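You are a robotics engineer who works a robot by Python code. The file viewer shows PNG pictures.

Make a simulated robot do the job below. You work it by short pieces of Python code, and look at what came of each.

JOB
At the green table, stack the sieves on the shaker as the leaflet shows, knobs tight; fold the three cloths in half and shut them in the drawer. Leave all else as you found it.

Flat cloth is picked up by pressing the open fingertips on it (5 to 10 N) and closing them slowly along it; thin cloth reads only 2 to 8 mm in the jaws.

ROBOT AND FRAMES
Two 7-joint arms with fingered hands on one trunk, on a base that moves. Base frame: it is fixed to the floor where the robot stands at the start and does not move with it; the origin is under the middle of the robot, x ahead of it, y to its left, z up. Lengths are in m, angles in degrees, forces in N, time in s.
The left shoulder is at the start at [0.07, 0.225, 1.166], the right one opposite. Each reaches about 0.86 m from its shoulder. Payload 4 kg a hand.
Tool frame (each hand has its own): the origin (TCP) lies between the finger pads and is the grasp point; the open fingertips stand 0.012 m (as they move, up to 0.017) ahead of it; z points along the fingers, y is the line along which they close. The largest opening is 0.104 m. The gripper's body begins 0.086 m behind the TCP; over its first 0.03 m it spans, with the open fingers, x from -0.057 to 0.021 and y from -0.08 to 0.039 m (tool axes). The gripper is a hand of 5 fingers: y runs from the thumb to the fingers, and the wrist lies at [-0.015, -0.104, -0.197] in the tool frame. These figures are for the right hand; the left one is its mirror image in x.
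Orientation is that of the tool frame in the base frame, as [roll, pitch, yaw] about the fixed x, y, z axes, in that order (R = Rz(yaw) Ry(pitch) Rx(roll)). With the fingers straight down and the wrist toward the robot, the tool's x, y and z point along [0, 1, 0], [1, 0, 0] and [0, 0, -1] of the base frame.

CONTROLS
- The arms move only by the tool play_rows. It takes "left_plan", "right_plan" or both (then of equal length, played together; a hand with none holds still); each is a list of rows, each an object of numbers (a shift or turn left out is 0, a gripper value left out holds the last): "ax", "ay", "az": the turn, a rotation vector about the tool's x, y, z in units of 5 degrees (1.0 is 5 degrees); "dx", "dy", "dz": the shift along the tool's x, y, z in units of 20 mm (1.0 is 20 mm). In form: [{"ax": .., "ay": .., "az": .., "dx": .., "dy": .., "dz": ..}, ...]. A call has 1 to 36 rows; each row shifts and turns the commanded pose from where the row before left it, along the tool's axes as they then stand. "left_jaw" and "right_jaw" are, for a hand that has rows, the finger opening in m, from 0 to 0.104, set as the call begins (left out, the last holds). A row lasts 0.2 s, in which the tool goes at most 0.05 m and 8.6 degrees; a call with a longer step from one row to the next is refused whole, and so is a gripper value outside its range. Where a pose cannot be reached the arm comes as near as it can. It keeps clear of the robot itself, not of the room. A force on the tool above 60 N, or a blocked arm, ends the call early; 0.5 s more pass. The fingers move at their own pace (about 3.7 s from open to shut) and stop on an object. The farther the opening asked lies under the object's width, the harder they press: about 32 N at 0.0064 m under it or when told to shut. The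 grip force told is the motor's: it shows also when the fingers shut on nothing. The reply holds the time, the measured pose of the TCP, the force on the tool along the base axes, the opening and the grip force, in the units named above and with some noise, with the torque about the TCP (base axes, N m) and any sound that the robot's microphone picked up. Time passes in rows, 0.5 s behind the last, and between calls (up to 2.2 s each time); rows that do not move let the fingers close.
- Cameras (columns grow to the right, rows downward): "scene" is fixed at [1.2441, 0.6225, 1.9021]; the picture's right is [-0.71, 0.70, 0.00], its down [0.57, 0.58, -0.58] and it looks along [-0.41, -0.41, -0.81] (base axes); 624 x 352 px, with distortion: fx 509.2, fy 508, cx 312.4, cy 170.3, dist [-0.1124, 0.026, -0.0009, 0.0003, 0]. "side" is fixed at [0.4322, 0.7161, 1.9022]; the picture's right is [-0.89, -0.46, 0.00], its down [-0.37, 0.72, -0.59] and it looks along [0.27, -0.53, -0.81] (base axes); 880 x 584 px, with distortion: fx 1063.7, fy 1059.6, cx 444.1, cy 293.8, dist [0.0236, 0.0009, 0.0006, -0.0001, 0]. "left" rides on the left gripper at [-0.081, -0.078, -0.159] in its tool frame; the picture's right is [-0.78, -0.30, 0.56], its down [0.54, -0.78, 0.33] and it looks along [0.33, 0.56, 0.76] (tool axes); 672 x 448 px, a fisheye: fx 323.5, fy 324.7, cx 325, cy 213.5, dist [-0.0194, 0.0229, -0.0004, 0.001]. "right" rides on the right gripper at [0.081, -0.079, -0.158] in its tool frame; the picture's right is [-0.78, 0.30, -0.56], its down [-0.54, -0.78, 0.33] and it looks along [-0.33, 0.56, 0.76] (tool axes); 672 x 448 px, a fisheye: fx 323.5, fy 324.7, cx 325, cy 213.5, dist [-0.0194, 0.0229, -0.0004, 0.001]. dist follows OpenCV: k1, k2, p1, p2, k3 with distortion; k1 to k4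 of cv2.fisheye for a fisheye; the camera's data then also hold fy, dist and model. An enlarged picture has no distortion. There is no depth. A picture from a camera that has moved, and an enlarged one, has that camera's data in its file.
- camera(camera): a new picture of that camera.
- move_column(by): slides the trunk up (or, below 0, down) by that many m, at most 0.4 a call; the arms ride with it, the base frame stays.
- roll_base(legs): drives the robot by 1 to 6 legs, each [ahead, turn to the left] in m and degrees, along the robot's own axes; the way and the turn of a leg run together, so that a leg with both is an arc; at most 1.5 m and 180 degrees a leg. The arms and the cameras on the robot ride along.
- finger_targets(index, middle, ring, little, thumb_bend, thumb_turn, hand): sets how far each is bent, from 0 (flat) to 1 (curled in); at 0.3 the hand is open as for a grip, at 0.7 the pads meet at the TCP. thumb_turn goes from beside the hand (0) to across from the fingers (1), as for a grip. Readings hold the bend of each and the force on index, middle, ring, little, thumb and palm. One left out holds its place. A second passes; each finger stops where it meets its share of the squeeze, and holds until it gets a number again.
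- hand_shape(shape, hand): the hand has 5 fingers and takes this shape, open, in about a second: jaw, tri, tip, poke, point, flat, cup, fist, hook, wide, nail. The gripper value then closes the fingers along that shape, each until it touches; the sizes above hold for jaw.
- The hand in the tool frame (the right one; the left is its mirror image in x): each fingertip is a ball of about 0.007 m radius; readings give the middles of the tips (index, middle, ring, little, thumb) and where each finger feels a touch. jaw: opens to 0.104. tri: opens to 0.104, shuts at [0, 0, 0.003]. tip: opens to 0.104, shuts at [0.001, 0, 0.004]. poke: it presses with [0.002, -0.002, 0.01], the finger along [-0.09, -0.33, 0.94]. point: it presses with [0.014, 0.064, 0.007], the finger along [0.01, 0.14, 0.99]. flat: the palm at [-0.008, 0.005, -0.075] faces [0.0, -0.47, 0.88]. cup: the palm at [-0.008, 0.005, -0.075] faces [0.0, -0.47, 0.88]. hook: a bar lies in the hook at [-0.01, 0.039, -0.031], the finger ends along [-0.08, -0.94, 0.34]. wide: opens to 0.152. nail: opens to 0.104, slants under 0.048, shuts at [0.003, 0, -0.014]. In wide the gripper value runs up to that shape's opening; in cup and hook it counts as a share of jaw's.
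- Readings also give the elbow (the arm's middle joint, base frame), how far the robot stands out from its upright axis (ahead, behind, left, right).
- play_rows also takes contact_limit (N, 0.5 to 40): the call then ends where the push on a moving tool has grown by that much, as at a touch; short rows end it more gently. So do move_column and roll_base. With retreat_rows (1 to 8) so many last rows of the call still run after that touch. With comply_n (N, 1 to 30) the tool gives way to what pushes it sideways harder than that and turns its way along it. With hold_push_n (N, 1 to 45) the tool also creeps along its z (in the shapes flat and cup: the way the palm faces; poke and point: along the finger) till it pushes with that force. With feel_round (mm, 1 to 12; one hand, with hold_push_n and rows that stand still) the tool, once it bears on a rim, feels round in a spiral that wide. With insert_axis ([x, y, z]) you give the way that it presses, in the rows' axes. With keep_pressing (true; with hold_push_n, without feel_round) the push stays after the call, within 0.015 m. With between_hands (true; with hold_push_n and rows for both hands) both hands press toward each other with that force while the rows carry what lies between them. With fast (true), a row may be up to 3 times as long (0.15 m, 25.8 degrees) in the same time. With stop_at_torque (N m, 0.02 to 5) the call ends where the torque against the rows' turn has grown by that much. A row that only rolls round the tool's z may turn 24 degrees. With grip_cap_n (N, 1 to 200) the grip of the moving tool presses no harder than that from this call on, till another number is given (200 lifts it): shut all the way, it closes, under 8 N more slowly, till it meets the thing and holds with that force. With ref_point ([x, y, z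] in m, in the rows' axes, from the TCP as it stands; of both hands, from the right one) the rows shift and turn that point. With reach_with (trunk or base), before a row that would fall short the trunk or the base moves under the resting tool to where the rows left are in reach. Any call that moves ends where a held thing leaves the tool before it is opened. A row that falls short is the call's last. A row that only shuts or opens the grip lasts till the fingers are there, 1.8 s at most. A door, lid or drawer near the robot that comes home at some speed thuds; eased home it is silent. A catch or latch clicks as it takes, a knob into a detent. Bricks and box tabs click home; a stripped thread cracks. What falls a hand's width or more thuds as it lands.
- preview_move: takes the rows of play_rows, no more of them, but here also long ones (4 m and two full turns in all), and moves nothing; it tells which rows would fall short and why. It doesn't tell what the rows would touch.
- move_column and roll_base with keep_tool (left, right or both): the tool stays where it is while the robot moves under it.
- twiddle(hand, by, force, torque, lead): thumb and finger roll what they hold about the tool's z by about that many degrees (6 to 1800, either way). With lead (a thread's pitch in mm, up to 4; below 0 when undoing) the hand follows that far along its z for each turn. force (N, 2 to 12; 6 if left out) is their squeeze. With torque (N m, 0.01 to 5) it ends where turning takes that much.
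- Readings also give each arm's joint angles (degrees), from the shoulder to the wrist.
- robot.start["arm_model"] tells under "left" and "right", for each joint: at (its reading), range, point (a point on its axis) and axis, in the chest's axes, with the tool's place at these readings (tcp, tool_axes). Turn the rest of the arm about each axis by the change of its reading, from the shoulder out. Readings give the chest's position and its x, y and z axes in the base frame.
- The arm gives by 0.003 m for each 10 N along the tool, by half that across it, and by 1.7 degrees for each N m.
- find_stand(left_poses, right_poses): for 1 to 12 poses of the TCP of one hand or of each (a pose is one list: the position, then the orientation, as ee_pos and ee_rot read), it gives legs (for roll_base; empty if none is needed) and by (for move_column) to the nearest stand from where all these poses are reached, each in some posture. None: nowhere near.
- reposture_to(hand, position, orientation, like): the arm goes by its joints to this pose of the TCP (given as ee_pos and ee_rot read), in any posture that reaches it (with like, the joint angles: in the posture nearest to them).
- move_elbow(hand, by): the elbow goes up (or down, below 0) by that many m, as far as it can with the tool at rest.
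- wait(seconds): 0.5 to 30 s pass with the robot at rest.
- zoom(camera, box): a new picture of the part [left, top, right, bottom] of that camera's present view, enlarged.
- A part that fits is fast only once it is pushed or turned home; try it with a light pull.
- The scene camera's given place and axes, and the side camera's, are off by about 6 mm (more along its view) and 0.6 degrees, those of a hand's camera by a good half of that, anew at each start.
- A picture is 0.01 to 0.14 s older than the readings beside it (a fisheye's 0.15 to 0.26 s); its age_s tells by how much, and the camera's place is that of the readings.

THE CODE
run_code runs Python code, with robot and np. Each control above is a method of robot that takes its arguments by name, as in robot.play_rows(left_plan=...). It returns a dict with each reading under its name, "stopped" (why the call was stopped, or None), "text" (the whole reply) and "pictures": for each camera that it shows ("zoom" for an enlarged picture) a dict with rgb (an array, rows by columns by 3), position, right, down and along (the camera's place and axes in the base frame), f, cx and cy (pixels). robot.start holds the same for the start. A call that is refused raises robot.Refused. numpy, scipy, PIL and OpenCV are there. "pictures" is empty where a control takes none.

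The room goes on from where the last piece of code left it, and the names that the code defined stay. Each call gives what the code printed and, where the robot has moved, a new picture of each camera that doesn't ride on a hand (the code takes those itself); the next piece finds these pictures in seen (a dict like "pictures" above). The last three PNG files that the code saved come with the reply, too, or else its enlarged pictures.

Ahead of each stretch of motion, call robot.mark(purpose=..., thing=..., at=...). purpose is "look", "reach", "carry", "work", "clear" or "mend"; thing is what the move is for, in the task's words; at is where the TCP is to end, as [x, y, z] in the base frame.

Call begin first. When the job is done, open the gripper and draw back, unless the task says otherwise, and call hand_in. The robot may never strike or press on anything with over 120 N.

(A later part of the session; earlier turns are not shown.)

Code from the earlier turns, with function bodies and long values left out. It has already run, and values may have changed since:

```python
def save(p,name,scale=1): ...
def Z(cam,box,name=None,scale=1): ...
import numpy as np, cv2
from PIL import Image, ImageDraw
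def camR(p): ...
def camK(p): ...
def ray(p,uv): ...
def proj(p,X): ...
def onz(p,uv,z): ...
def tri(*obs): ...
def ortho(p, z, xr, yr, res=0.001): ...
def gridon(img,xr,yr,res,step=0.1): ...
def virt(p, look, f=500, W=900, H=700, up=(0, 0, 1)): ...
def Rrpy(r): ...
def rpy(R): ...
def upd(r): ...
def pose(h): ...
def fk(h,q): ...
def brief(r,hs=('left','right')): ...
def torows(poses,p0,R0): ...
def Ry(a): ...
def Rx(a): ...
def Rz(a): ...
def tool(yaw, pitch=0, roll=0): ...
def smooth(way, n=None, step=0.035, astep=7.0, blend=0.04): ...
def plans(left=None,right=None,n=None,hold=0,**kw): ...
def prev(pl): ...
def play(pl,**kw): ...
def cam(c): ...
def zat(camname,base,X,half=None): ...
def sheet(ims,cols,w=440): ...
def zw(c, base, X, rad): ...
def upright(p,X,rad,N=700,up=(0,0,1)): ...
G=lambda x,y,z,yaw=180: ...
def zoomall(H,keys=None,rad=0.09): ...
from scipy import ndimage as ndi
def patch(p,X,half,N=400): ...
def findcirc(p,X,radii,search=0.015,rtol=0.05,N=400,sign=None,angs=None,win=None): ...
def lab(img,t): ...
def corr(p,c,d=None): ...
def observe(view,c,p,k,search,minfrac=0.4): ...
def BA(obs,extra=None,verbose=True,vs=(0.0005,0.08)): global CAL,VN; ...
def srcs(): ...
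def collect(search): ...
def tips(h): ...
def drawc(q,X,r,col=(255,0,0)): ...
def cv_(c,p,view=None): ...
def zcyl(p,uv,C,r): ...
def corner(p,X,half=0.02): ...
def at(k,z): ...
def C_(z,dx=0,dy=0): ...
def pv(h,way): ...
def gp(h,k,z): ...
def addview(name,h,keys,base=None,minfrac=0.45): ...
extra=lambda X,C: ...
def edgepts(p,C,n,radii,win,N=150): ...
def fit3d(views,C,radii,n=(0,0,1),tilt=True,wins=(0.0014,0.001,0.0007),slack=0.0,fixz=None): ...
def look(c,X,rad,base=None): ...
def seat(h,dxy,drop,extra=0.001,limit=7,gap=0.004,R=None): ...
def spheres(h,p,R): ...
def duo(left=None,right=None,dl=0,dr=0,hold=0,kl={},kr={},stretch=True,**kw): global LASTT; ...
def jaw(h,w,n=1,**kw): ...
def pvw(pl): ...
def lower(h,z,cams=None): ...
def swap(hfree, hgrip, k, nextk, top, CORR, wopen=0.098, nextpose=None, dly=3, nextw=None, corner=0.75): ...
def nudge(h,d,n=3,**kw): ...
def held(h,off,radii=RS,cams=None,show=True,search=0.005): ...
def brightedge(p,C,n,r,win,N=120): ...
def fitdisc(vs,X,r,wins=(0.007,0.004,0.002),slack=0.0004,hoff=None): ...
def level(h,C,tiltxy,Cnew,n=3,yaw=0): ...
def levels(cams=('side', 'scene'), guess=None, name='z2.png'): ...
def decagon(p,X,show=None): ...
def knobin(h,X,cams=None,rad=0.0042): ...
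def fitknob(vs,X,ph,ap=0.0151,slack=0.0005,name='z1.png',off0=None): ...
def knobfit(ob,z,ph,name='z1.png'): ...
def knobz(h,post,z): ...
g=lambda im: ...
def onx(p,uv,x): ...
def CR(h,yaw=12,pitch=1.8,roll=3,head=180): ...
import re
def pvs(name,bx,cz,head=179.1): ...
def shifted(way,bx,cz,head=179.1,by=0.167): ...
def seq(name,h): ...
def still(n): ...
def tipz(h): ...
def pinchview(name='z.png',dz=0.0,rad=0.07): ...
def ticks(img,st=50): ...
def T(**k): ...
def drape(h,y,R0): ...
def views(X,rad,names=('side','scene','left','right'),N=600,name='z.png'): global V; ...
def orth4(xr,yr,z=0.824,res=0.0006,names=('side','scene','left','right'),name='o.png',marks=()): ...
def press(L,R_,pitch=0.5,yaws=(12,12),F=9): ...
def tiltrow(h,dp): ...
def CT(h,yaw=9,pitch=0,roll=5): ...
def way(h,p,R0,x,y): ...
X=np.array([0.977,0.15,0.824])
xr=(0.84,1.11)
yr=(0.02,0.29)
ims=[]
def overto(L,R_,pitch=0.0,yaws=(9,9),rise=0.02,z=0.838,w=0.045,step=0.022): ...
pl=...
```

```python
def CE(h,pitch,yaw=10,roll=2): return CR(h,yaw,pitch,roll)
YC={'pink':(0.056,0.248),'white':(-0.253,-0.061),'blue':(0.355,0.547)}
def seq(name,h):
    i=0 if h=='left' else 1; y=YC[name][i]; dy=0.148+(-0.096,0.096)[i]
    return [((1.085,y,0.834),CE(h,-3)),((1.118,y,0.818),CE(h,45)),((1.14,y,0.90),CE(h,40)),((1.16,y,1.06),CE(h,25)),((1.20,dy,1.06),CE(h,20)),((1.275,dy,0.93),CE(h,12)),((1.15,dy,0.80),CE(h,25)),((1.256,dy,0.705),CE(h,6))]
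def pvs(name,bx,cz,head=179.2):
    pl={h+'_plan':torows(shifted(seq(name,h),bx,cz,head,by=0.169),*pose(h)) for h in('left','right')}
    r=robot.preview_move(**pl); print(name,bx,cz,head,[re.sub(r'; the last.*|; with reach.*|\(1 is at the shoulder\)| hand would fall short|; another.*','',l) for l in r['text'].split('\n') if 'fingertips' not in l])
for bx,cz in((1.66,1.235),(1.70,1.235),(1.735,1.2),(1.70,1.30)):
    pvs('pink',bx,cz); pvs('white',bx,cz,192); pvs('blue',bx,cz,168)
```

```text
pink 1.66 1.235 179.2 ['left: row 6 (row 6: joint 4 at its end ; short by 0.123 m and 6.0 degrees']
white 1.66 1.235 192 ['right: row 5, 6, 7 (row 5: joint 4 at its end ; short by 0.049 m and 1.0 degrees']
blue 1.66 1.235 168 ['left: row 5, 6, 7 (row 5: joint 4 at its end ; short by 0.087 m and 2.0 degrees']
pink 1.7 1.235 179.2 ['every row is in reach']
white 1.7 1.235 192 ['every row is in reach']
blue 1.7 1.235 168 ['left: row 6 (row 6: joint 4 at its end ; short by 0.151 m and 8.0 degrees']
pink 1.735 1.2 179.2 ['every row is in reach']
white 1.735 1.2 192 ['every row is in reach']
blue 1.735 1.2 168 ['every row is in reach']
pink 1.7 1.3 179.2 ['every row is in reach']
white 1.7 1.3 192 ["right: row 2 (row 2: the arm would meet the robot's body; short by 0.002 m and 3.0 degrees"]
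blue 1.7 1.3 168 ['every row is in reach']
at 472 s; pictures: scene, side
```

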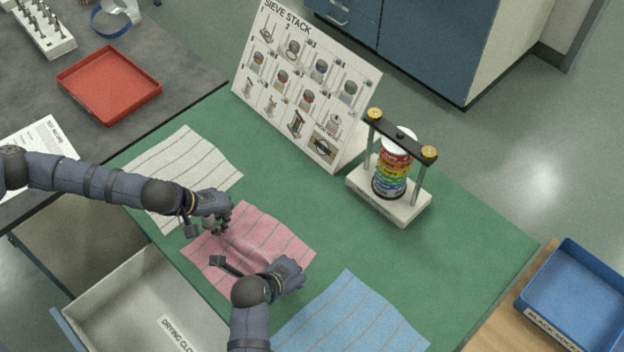

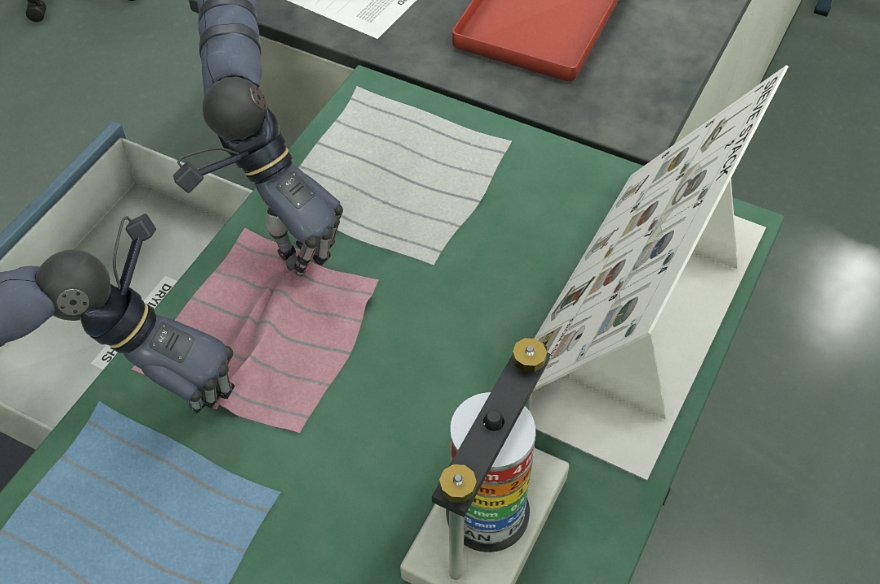

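```python
pL,RL=pose('left'); pR,RR=pose('right')
robot.mark(purpose='mend',thing='pink cloth',at=[0.977,0.25,0.875])
pl=duo(left=[(pL+[0,0,0.004],RL),((0.965,0.056,0.878),CE('left',-3))],right=[(pR+[0,0,0.004],RR),((0.965,0.248,0.878),CE('right',-3))],step=0.010)
for k in pl: pl[k]=[dict(dz=-0.01)]*2+pl[k]
r=play(pl,left_jaw=0.025,right_jaw=0.025)
for h in('left','right'): r=upd(robot.hand_shape(shape='jaw',hand=h))
robot.mark(purpose='reach',thing='pink cloth',at=[1.12,0.246,0.878])
r=upd(robot.roll_base(legs=[[-0.155,0]])); brief(r)
orth4((0.83,1.15),(0.0,0.31),res=0.00055)
```

```text
rows 6 least gap between hands 0.012
t 475.0 stopped None base [1.5698, 0.1702, 179.2] chest [1.5739, 0.1691, 1.2352]
  left [0.964, 0.0557, 0.8756] [-176.9, 2.0, -100.1] F [2.4, -1.2, -1.5] T [0.08, 0.5, 0.03] w 0.0243 g 0.0 tip ff [0.1, 0.0, 0.0, 0.0, 0.0, 0.1] q [61.3, 34.7, -76.4, 90.2, 42.0, -62.1, 51.7] el [1.248, -0.223, 1.104]
  right [0.9632, 0.2474, 0.8767] [-176.9, -2.0, -80.0] F [-0.4, -2.0, -1.1] T [0.35, 0.14, -0.15] w 0.0211 g 0.0 tip ff [0.0, 0.1, 0.0, 0.0, 0.1, 0.0] q [47.5, 20.8, -54.2, 86.3, 29.5, -73.2, 39.1] el [1.27, 0.501, 1.031]
  > left joints allow a turn about the tool's z of: [110.0, -130.0]
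  > right joints allow a turn about the tool's z of: [110.0, -100.0]
t 478.7 stopped None base [1.727, 0.1674, 179.4] chest [1.7292, 0.1668, 1.2352]
  left [1.1192, 0.0509, 0.8761] [-177.0, 2.0, -99.8] F [-0.2, -2.3, -0.1] T [0.21, -0.04, -0.23] w 0.1031 g 0.0 jaw ff [0.0, 0.0, 0.1, 0.0, 0.0, 0.1] q [61.2, 34.7, -76.4, 90.1, 42.0, -62.1, 51.7] el [1.404, -0.226, 1.104]
  right [1.118, 0.2438, 0.8765] [-176.9, -2.0, -79.8] F [-1.1, -1.2, -0.6] T [0.1, -0.12, -0.07] w 0.1027 g 0.1 jaw ff [0.1, 0.0, 0.0, 0.0, 0.0, 0.1] q [47.4, 21.0, -54.2, 86.3, 29.5, -73.1, 39.1] el [1.423, 0.498, 1.0311]
at 479 s; pictures: scene, side, o.png
```

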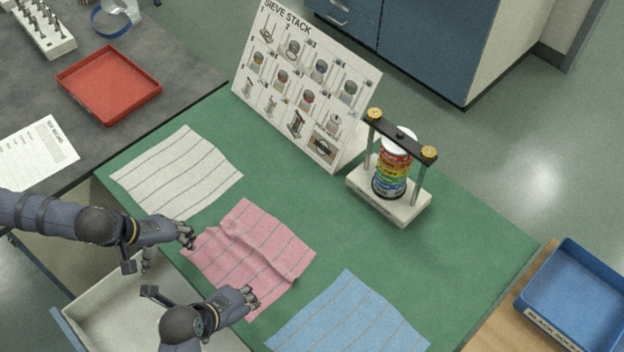

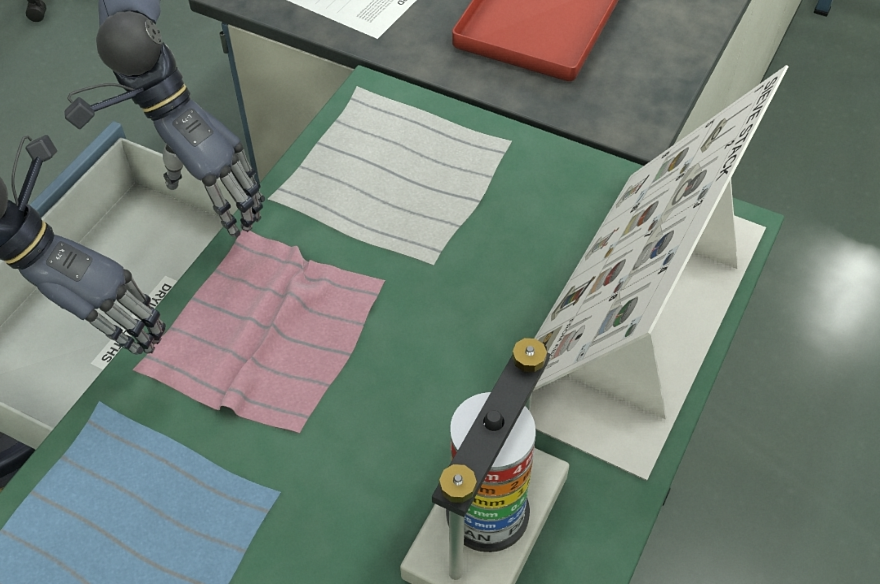

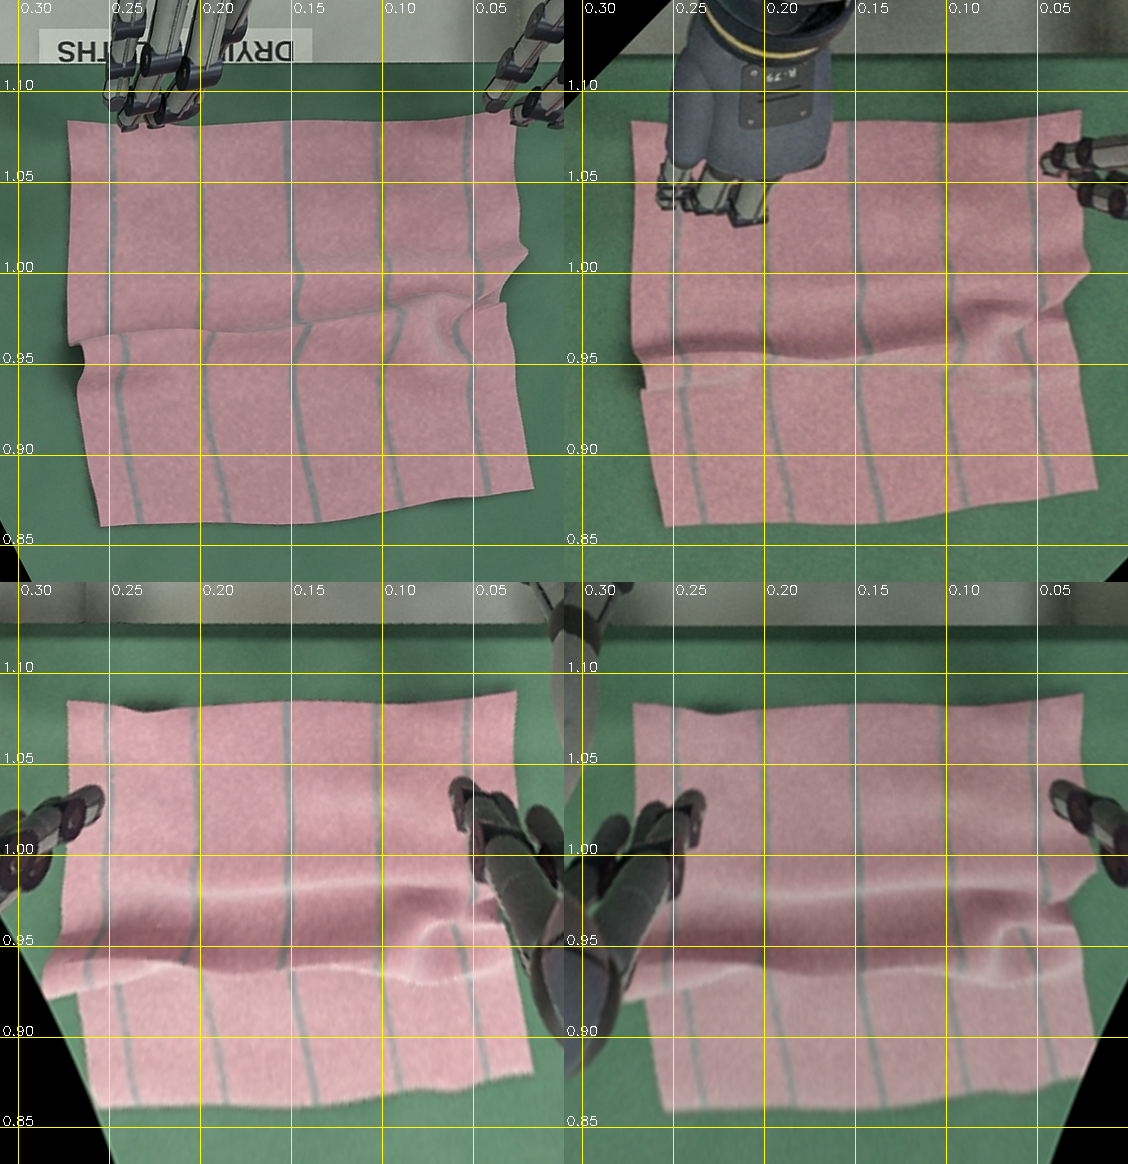

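```python
def FT(h): return np.array([-0.0025 if h=='right' else 0.0025,0.0195,0.0045])
def atF(h,F,pitch,yaw=10,roll=1):
    R=CE(h,pitch,yaw,roll); return (np.array(F,float)-R@FT(h),R)
def nowF(h):
    return tipz(h)[:2].mean(0)
F0={'left':(1.054,0.053),'right':(1.049,0.247)}
pl=duo(left=[atF('left',(*F0['left'],0.858),-3),atF('left',(*F0['left'],0.834),-3)],right=[atF('right',(*F0['right'],0.858),-3),atF('right',(*F0['right'],0.834),-3)],step=0.005,blend=0.008)
robot.mark(purpose='reach',thing='pink cloth',at=list(LASTT['right'][-1][0].round(3)))
r=play(pl,left_jaw=0.025,right_jaw=0.025,grip_cap_n=10)
print(tipz('left'),tipz('right'),sep='\n')
```

```text
rows 16 least gap between hands 0.011
t 482.2 stopped None base [1.7271, 0.1674, 179.4] chest [1.7279, 0.1669, 1.2352]
  left [1.0729, 0.0517, 0.8381] [-176.9, 0.9, -99.9] F [-0.4, 0.7, -1.8] T [-0.16, 0.1, 0.0] w 0.0246 g 0.0 jaw ff [0.1, 0.0, 0.0, 0.0, 0.0, 0.0] q [60.6, 27.4, -76.5, 73.9, 42.6, -55.4, 44.7] el [1.389, -0.189, 1.091]
  right [1.0679, 0.2482, 0.8383] [-176.8, -0.9, -79.8] F [-0.7, -2.2, 0.0] T [0.4, -0.15, 0.08] w 0.0266 g 0.1 jaw ff [0.0, 0.0, 0.0, 0.0, 0.0, 0.0] q [49.9, 15.1, -54.5, 68.6, 29.6, -63.6, 32.5] el [1.407, 0.466, 1.036]
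  > left joints allow a turn about the tool's z of: [70.0, -90.0]
  > right joints allow a turn about the tool's z of: [80.0, -70.0]
[[1.0554 0.0595 0.8328]
 [1.0515 0.044  0.8332]
 [1.0484 0.0281 0.8367]
 [1.0436 0.0141 0.8482]
 [1.0926 0.0483 0.8372]]
[[1.0503 0.239  0.8337]
 [1.0475 0.2553 0.8324]
 [1.043  0.271  0.8352]
 [1.038  0.2868 0.8487]
 [1.0877 0.2519 0.8359]]
at 482 s; pictures: scene, side
```

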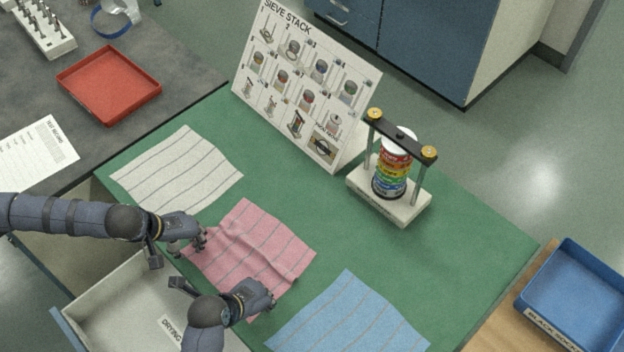

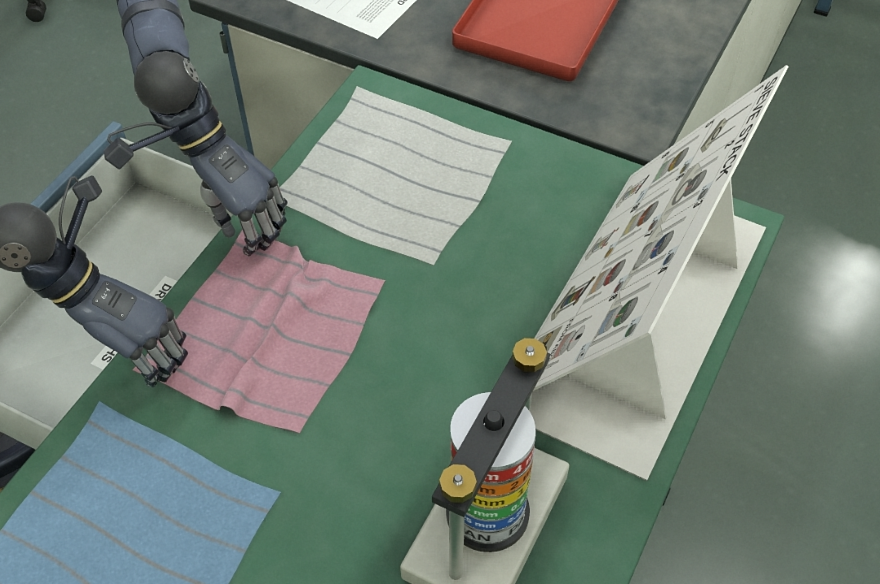

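```python
rows=[dict(dz=0.2)]+[dict(dx=0.0)]*3
r=play({'left_plan':rows,'right_plan':rows},hold_push_n=5)
def slideway(h,xe=1.101,yaw=10):
    p,R=pose(h); F=p+R@FT(h); way=[]
    for x,pt,dz in((F[0]+0.5*(1.086-F[0]),-3,0),(1.086,0,0),(1.092,9,0),(1.096,20,-0.0003),(1.099,32,-0.0005),(xe,45,-0.0007)):
        way.append(atF(h,(x,F[1],F[2]+dz),pt,yaw))
    return way
pl=duo(left=slideway('left'),right=slideway('right'),step=0.008,astep=6,blend=0.0)
assert pvw(pl)
robot.mark(purpose='work',thing='pink cloth',at=list(LASTT['right'][-1][0].round(3)))
r=play(pl)
print(tipz('left'),tipz('right'),sep='\n')
pinchview(rad=0.05)
a=cam('left'); b=cam('right'); Image.fromarray(np.hstack([a['rgb'],b['rgb']])).save('h.png')
```

```text
t 483.5 stopped None base [1.7271, 0.1674, 179.4] chest [1.7295, 0.167, 1.2352]
  left [1.0727, 0.0526, 0.8335] [-177.5, 0.9, -99.9] F [0.6, -1.3, 5.8] T [0.08, 0.35, 0.0] w 0.025 g 0.0 jaw ff [0.0, 0.0, 0.0, 0.0, 0.0, 0.1] q [60.0, 27.1, -76.4, 73.3, 41.7, -54.4, 45.0] el [1.39, -0.187, 1.088]
  right [1.0676, 0.2483, 0.8332] [-177.3, -0.9, -79.8] F [-0.9, -0.8, 4.9] T [0.28, -0.05, 0.09] w 0.025 g 0.1 jaw ff [0.0, 0.0, 0.0, 0.0, 0.0, 0.0] q [49.5, 14.9, -54.6, 67.8, 29.0, -62.4, 32.5] el [1.409, 0.465, 1.034]
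  > left_mean force: [-0.03, -1.36, 5.35]
  > right_mean force: [-1.17, -1.52, 3.83]
  > left joints allow a turn about the tool's z of: [70.0, -90.0]
  > right joints allow a turn about the tool's z of: [80.0, -70.0]
rows 14 least gap between hands 0.01
['every row is in reach']
t 486.8 stopped None base [1.727, 0.1674, 179.4] chest [1.7286, 0.167, 1.2354]
  left [1.117, 0.0524, 0.817] [135.1, 1.2, -100.0] F [-4.8, -1.3, 6.0] T [-0.08, -0.25, -0.32] w 0.0264 g 0.1 jaw ff [0.1, 0.1, 0.0, 0.0, 0.0, 0.1] q [24.3, 32.3, -61.5, 88.2, -57.4, -38.9, 104.7] el [1.526, -0.217, 0.977]
  right [1.1178, 0.2471, 0.8163] [135.1, -0.9, -79.9] F [-2.3, 1.0, 5.3] T [-0.16, -0.1, 0.28] w 0.026 g 0.0 jaw ff [0.0, 0.0, 0.0, 0.1, 0.1, 0.0] q [11.9, 15.7, -38.9, 85.7, -60.5, -25.0, 83.8] el [1.58, 0.471, 0.925]
  > left joints allow a turn about the tool's z of: [310.0, -110.0]
  > right joints allow a turn about the tool's z of: [50.0, -310.0]
[[1.103  0.0612 0.828 ]
 [1.0985 0.0439 0.8283]
 [1.0982 0.0275 0.8307]
 [1.1028 0.0119 0.84  ]
 [1.1295 0.0505 0.8015]]
[[1.102  0.2384 0.828 ]
 [1.0991 0.255  0.8276]
 [1.0976 0.271  0.8294]
 [1.1035 0.2887 0.8398]
 [1.1293 0.2491 0.7997]]
at 487 s; pictures: scene, side, z.png, h.png
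```

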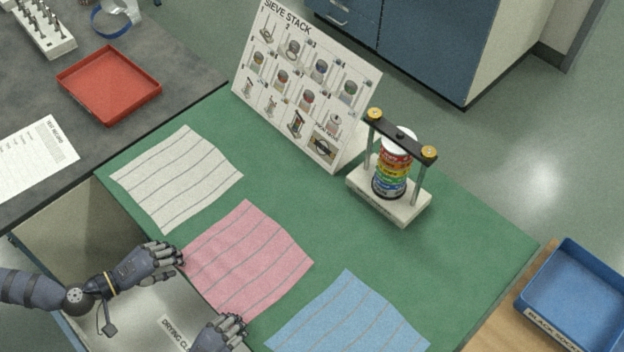

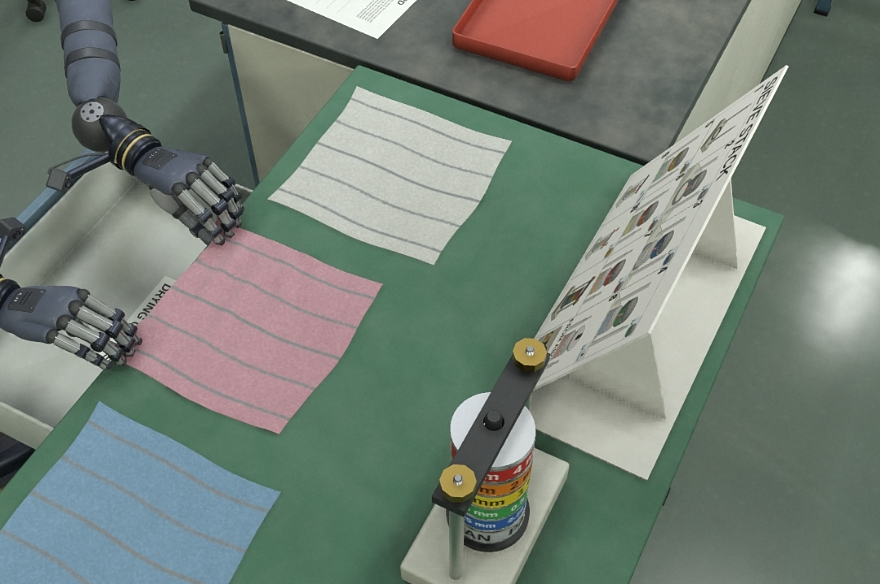

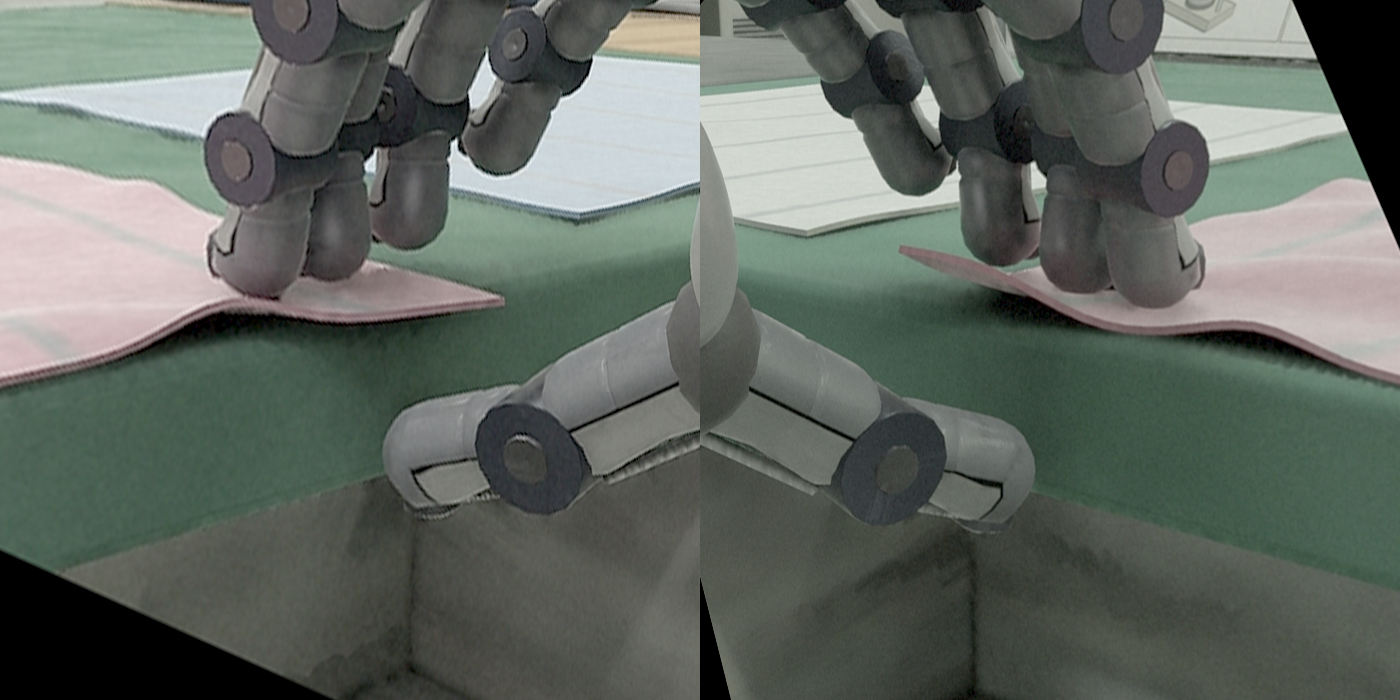

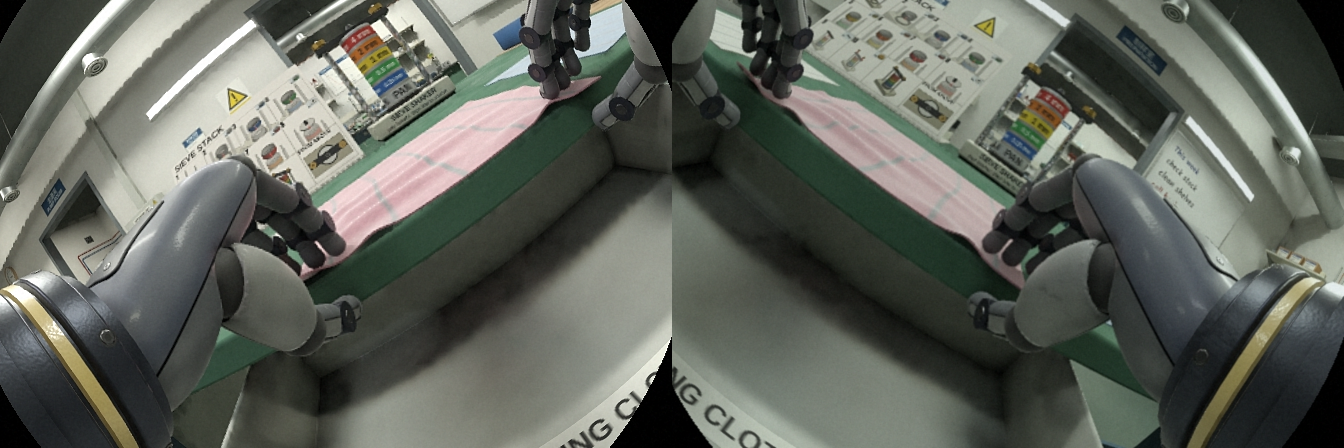

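```python
robot.mark(purpose='work',thing='pink cloth',at=[1.132,0.247,0.831])
rows=[dict(dz=-0.03)]*3+[dict(dz=-0.06)]*2+[dict(dz=-0.09)]*4
r=play({'left_plan':rows,'right_plan':rows},left_jaw=0.0,right_jaw=0.0,grip_cap_n=12)
print(tipz('left'),tipz('right'),sep='\n')
pinchview(rad=0.05)
```

```text
t 490.1 stopped None base [1.7271, 0.1674, 179.4] chest [1.7283, 0.1669, 1.2353]
  left [1.1256, 0.0505, 0.8227] [135.4, 0.9, -99.9] F [-4.7, 0.8, 1.0] T [-0.04, 0.28, -0.18] w 0.0089 g 12.0 jaw ff [0.0, 0.0, 0.0, 0.0, 0.0, 0.1] q [23.6, 33.6, -61.4, 91.2, -55.7, -40.0, 102.4] el [1.531, -0.224, 0.978]
  right [1.1271, 0.2486, 0.8212] [135.5, -1.0, -80.0] F [-1.0, 0.2, -0.7] T [-0.35, 0.07, 0.18] w 0.0067 g 5.7 jaw ff [0.0, 0.1, 0.0, 0.0, 0.0, 0.0] q [10.9, 17.1, -39.4, 88.8, -57.5, -26.5, 81.4] el [1.586, 0.479, 0.925]
  > left joints allow a turn about the tool's z of: [310.0, -110.0]
  > right joints allow a turn about the tool's z of: [50.0, -310.0]
[[1.116  0.0577 0.8277]
 [1.1125 0.0412 0.831 ]
 [1.1126 0.0233 0.8296]
 [1.1192 0.0077 0.8381]
 [1.1272 0.0515 0.8219]]
[[1.1169 0.2404 0.8267]
 [1.1117 0.2574 0.8304]
 [1.1134 0.2754 0.8288]
 [1.1189 0.2909 0.8383]
 [1.1265 0.248  0.8209]]
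at 490 s; pictures: scene, side, z.png
```

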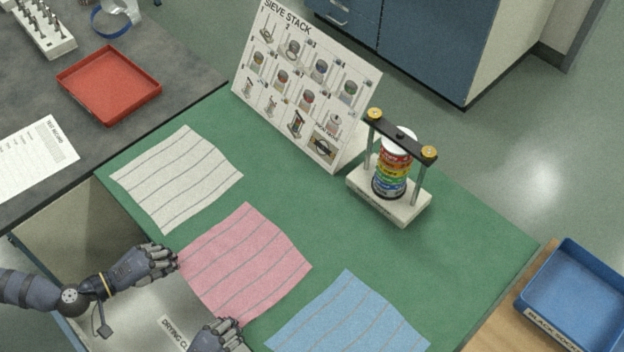

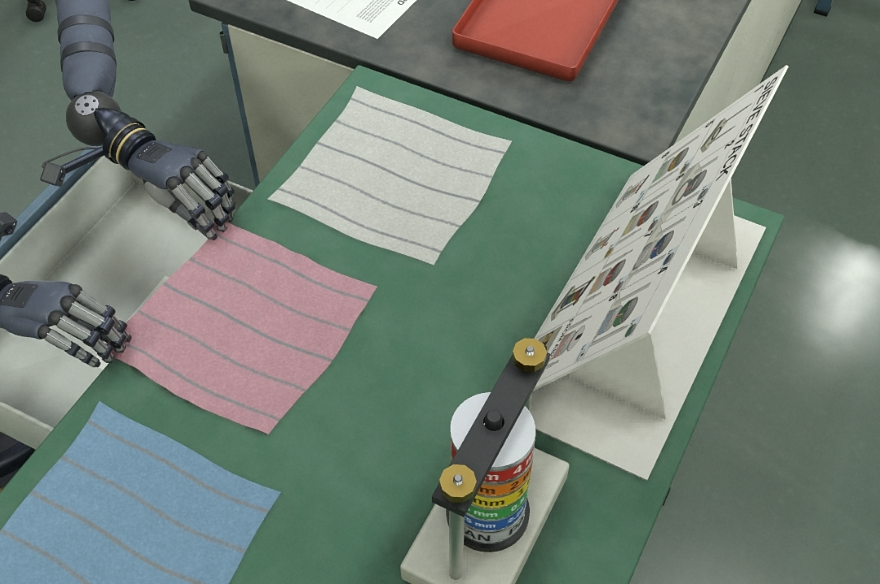

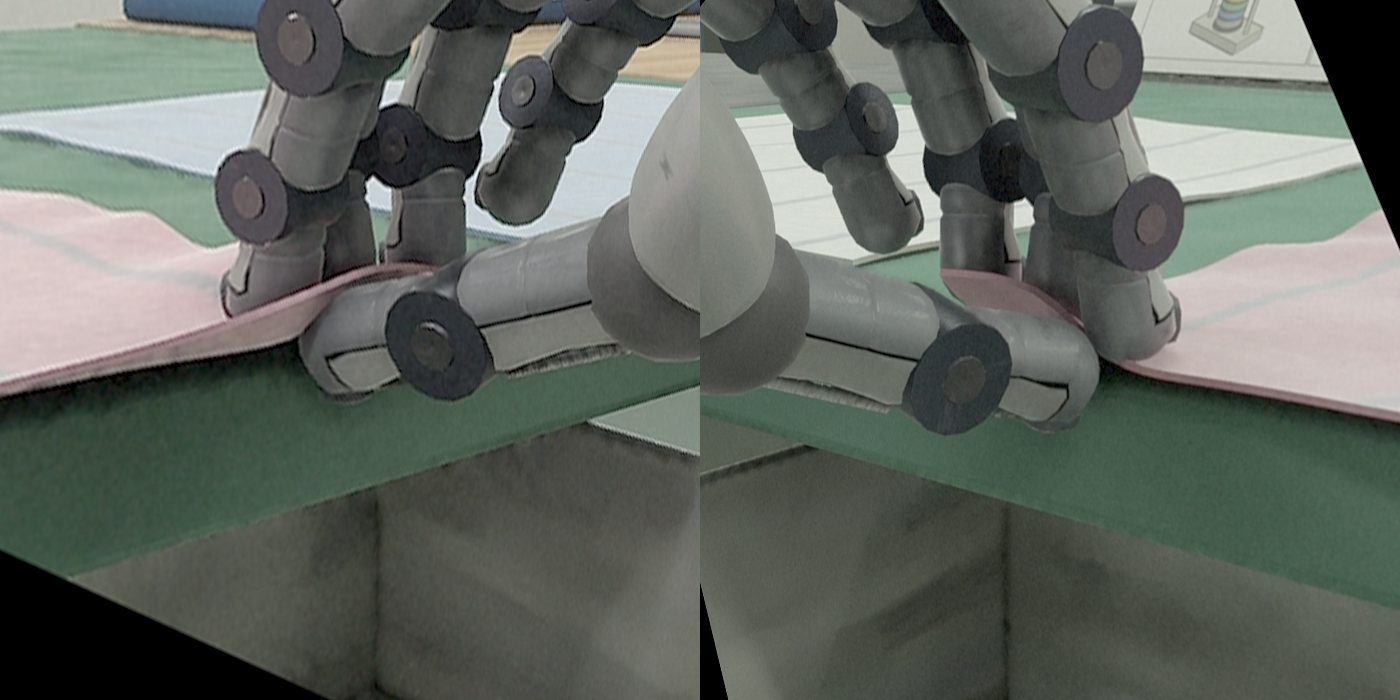

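```python
pL,RL=pose('left'); pR,RR=pose('right')
robot.mark(purpose='carry',thing='pink cloth',at=[1.145,0.248,0.86])
pl=duo(left=[(pL+[0.008,0,0.009],RL),(pL+[0.018,0,0.04],RL)],right=[(pR+[0.008,0,0.009],RR),(pR+[0.018,0,0.04],RR)],step=0.007,blend=0.01)
r=play(pl,grip_cap_n=20)
print(tipz('left'),tipz('right'),sep='\n')
pinchview(rad=0.05)
```

```text
rows 8 least gap between hands 0.042
t 492.2 stopped None base [1.7271, 0.1674, 179.4] chest [1.728, 0.1669, 1.2347]
  left [1.1442, 0.0505, 0.8614] [135.5, 0.9, -99.9] F [-1.3, 1.9, -0.7] T [-0.11, 0.01, 0.03] w 0.0034 g 9.2 jaw ff [0.1, 0.1, 0.0, 0.1, 0.0, 0.0] q [24.1, 38.0, -62.1, 101.7, -47.5, -44.8, 94.9] el [1.534, -0.245, 0.991]
  right [1.1445, 0.2489, 0.8609] [135.5, -0.9, -80.0] F [0.5, -0.2, -1.2] T [-0.22, 0.03, 0.0] w 0.0065 g 9.1 jaw ff [0.0, 0.0, 0.1, 0.0, 0.0, 0.0] q [10.8, 21.4, -41.8, 99.3, -46.7, -33.3, 72.4] el [1.589, 0.502, 0.931]
  > left joints allow a turn about the tool's z of: [310.0, -120.0]
  > right joints allow a turn about the tool's z of: [50.0, -310.0]
[[1.1365 0.0587 0.8645]
 [1.1317 0.0411 0.867 ]
 [1.1332 0.0233 0.8674]
 [1.1394 0.0076 0.8758]
 [1.1443 0.0507 0.8613]]
[[1.1343 0.2407 0.8664]
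 [1.1297 0.2579 0.8687]
 [1.1308 0.2757 0.8686]
 [1.1369 0.2918 0.8775]
 [1.143  0.2481 0.8607]]
at 492 s; pictures: scene, side, z.png
```

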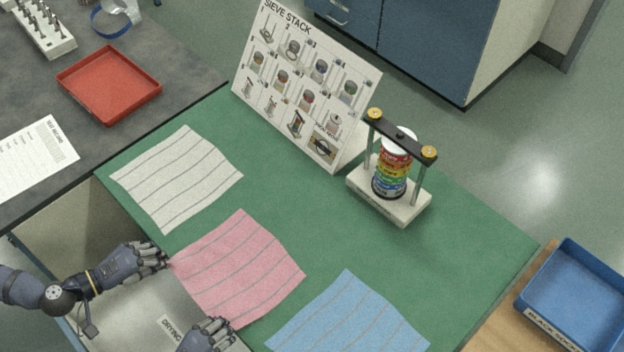

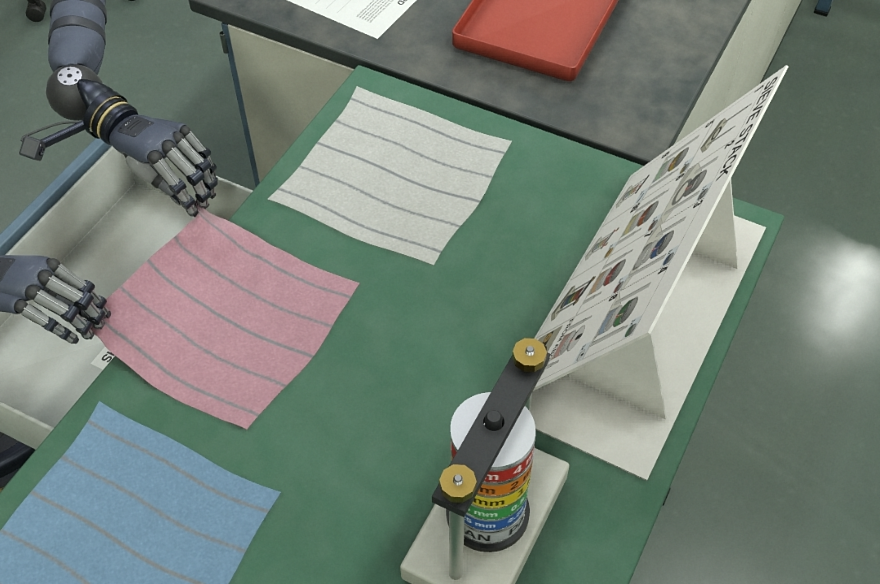

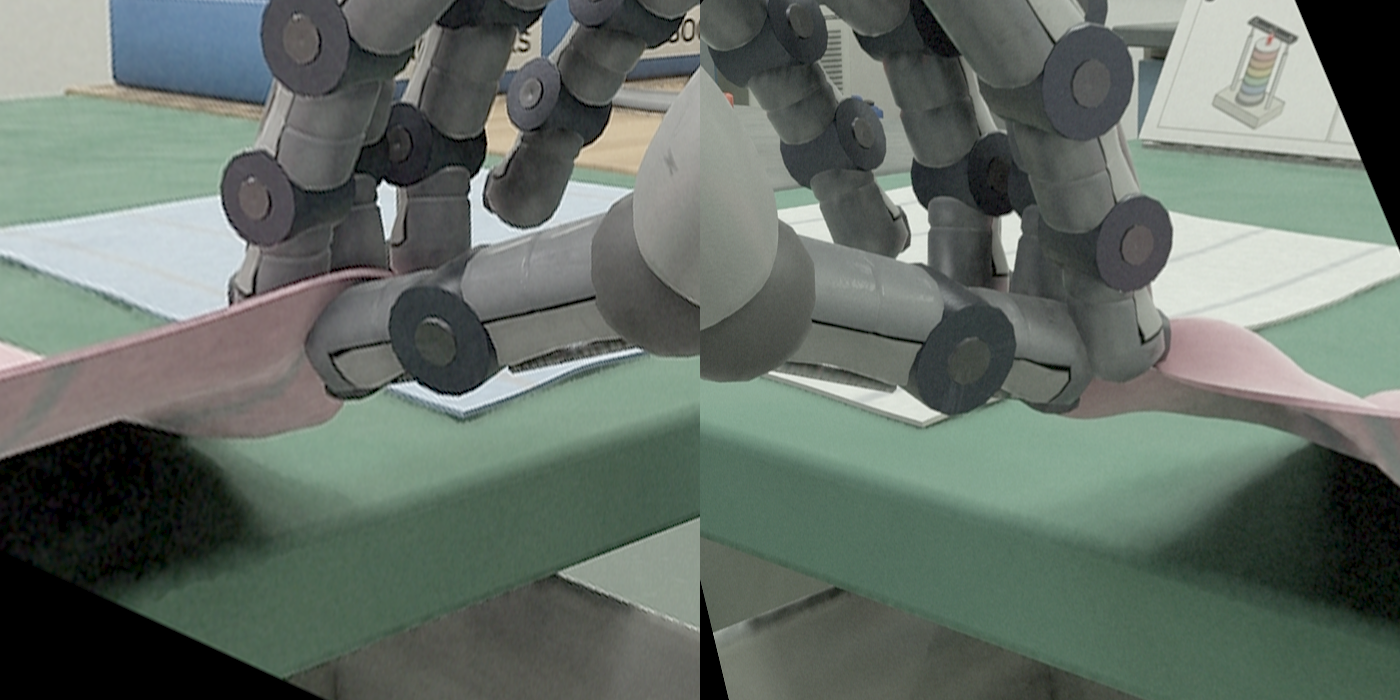

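```python
pL,_=pose('left'); pR,_=pose('right'); ims=[]
for c,X in(('left',pL),('scene',pL),('side',pL),('right',pR),('right',pL),('side',pR)):
    p=look(c,X+[-0.01,0,0],0.04,base=cam(c)); ims.append(g(upright(p,X+[-0.01,0,0],0.042,500)['rgb']))
Image.fromarray(np.vstack([np.hstack(ims[:3]),np.hstack(ims[3:])])).save('z.png')
```

```text
at 492 s; pictures: z.png
```

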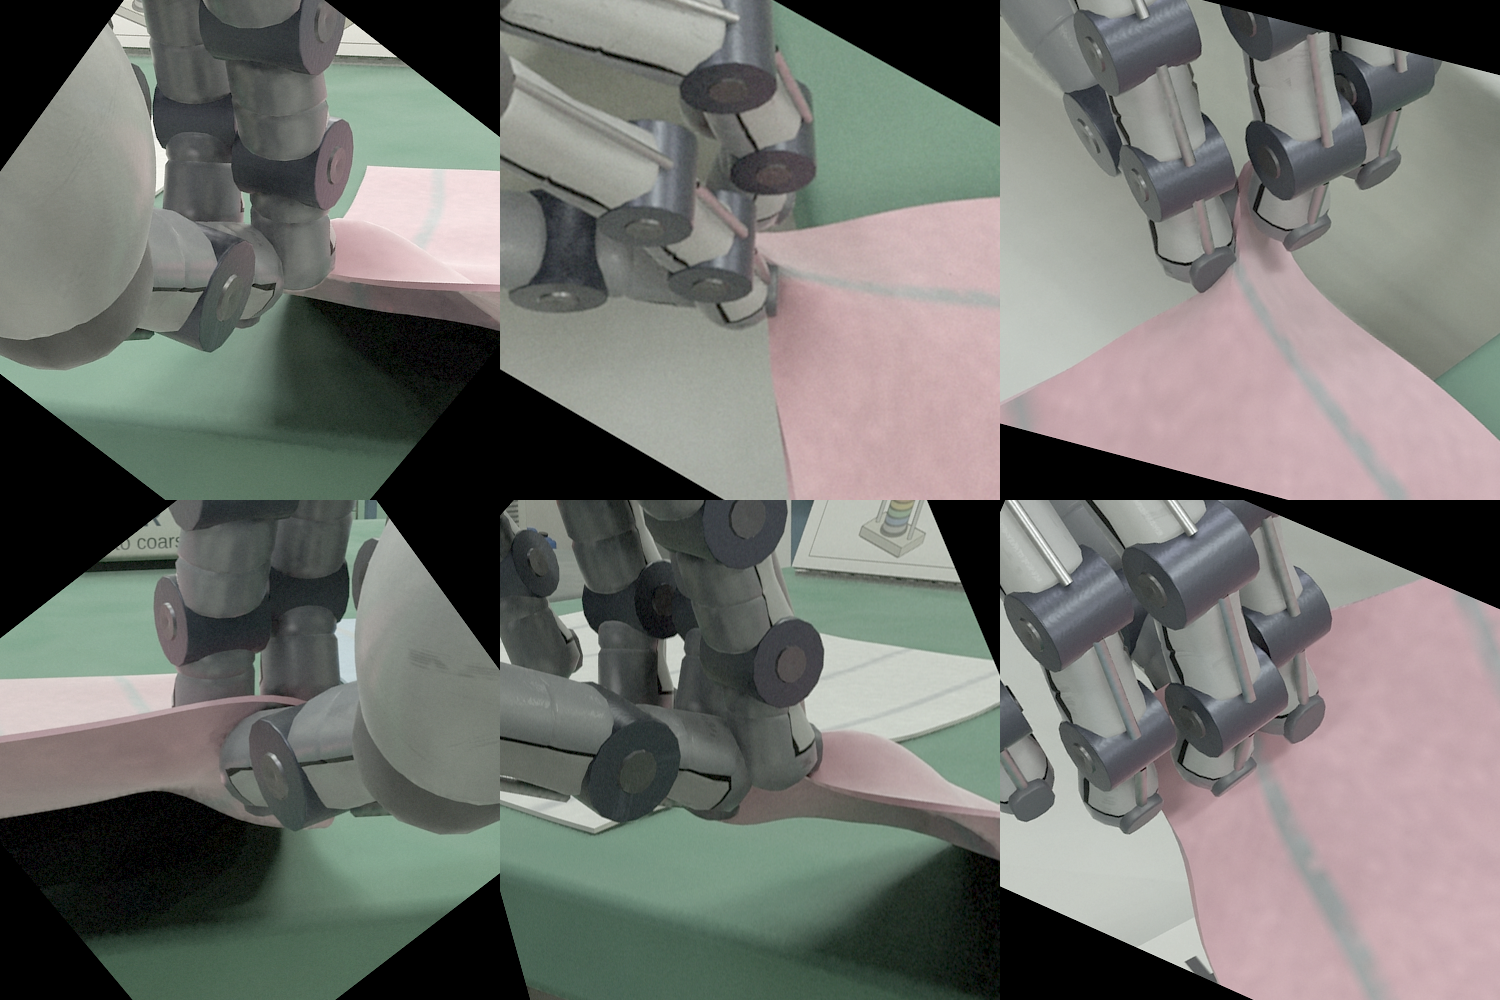

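```python
pL,RL=pose('left'); pR,RR=pose('right')
robot.mark(purpose='mend',thing='pink cloth',at=[1.143,0.052,0.824])
pl=duo(left=[((1.146,0.052,0.824),RL)],right=[((1.143,0.248,0.824),RR)],step=0.012)
r=play(pl)
r=jaw('left',0.032)
print(tipz('left'))
pinchview(rad=0.05)
orth4((1.05,1.19),(0.0,0.30),res=0.0005,names=('side','scene'))
```

```text
rows 5 least gap between hands 0.04
t 493.7 stopped None base [1.7271, 0.1674, 179.4] chest [1.728, 0.1669, 1.2359]
  left [1.1458, 0.0521, 0.8243] [135.5, 1.0, -100.1] F [-1.7, 1.0, 0.7] T [-0.27, -0.26, -0.04] w 0.0029 g 8.5 jaw ff [0.0, 0.0, 0.1, 0.1, 0.0, 0.1] q [21.9, 35.2, -62.3, 95.0, -55.7, -42.5, 101.8] el [1.541, -0.232, 0.98]
  right [1.1431, 0.2477, 0.8242] [135.5, -0.9, -80.0] F [0.2, 0.3, -0.2] T [-0.21, -0.11, 0.23] w 0.0065 g 8.2 jaw ff [0.0, 0.1, 0.1, 0.0, 0.1, 0.0] q [8.8, 18.2, -39.9, 92.1, -57.4, -28.1, 80.6] el [1.598, 0.484, 0.924]
  > left joints allow a turn about the tool's z of: [310.0, -120.0]
  > right joints allow a turn about the tool's z of: [50.0, -310.0]
t 494.9 stopped None base [1.7271, 0.1674, 179.4] chest [1.7281, 0.1668, 1.2359]
  left [1.1459, 0.0519, 0.8241] [135.5, 1.0, -100.0] F [-1.6, 1.2, 0.7] T [-0.29, -0.26, -0.02] w 0.0313 g 0.1 jaw ff [0.0, 0.0, 0.0, 0.1, 0.0, 0.0] q [21.9, 35.2, -62.3, 95.0, -55.7, -42.5, 101.8] el [1.541, -0.232, 0.98]
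  > left_mean force: [-1.52, 1.19, 0.76]
  > right_mean force: [0.08, 0.22, -0.27]
  > left joints allow a turn about the tool's z of: [310.0, -120.0]
[[1.1278 0.0614 0.8379]
 [1.125  0.0438 0.8376]
 [1.1243 0.0276 0.8404]
 [1.1286 0.0113 0.8508]
 [1.1605 0.05   0.8053]]
at 495 s; pictures: scene, side, z.png, o.png
```

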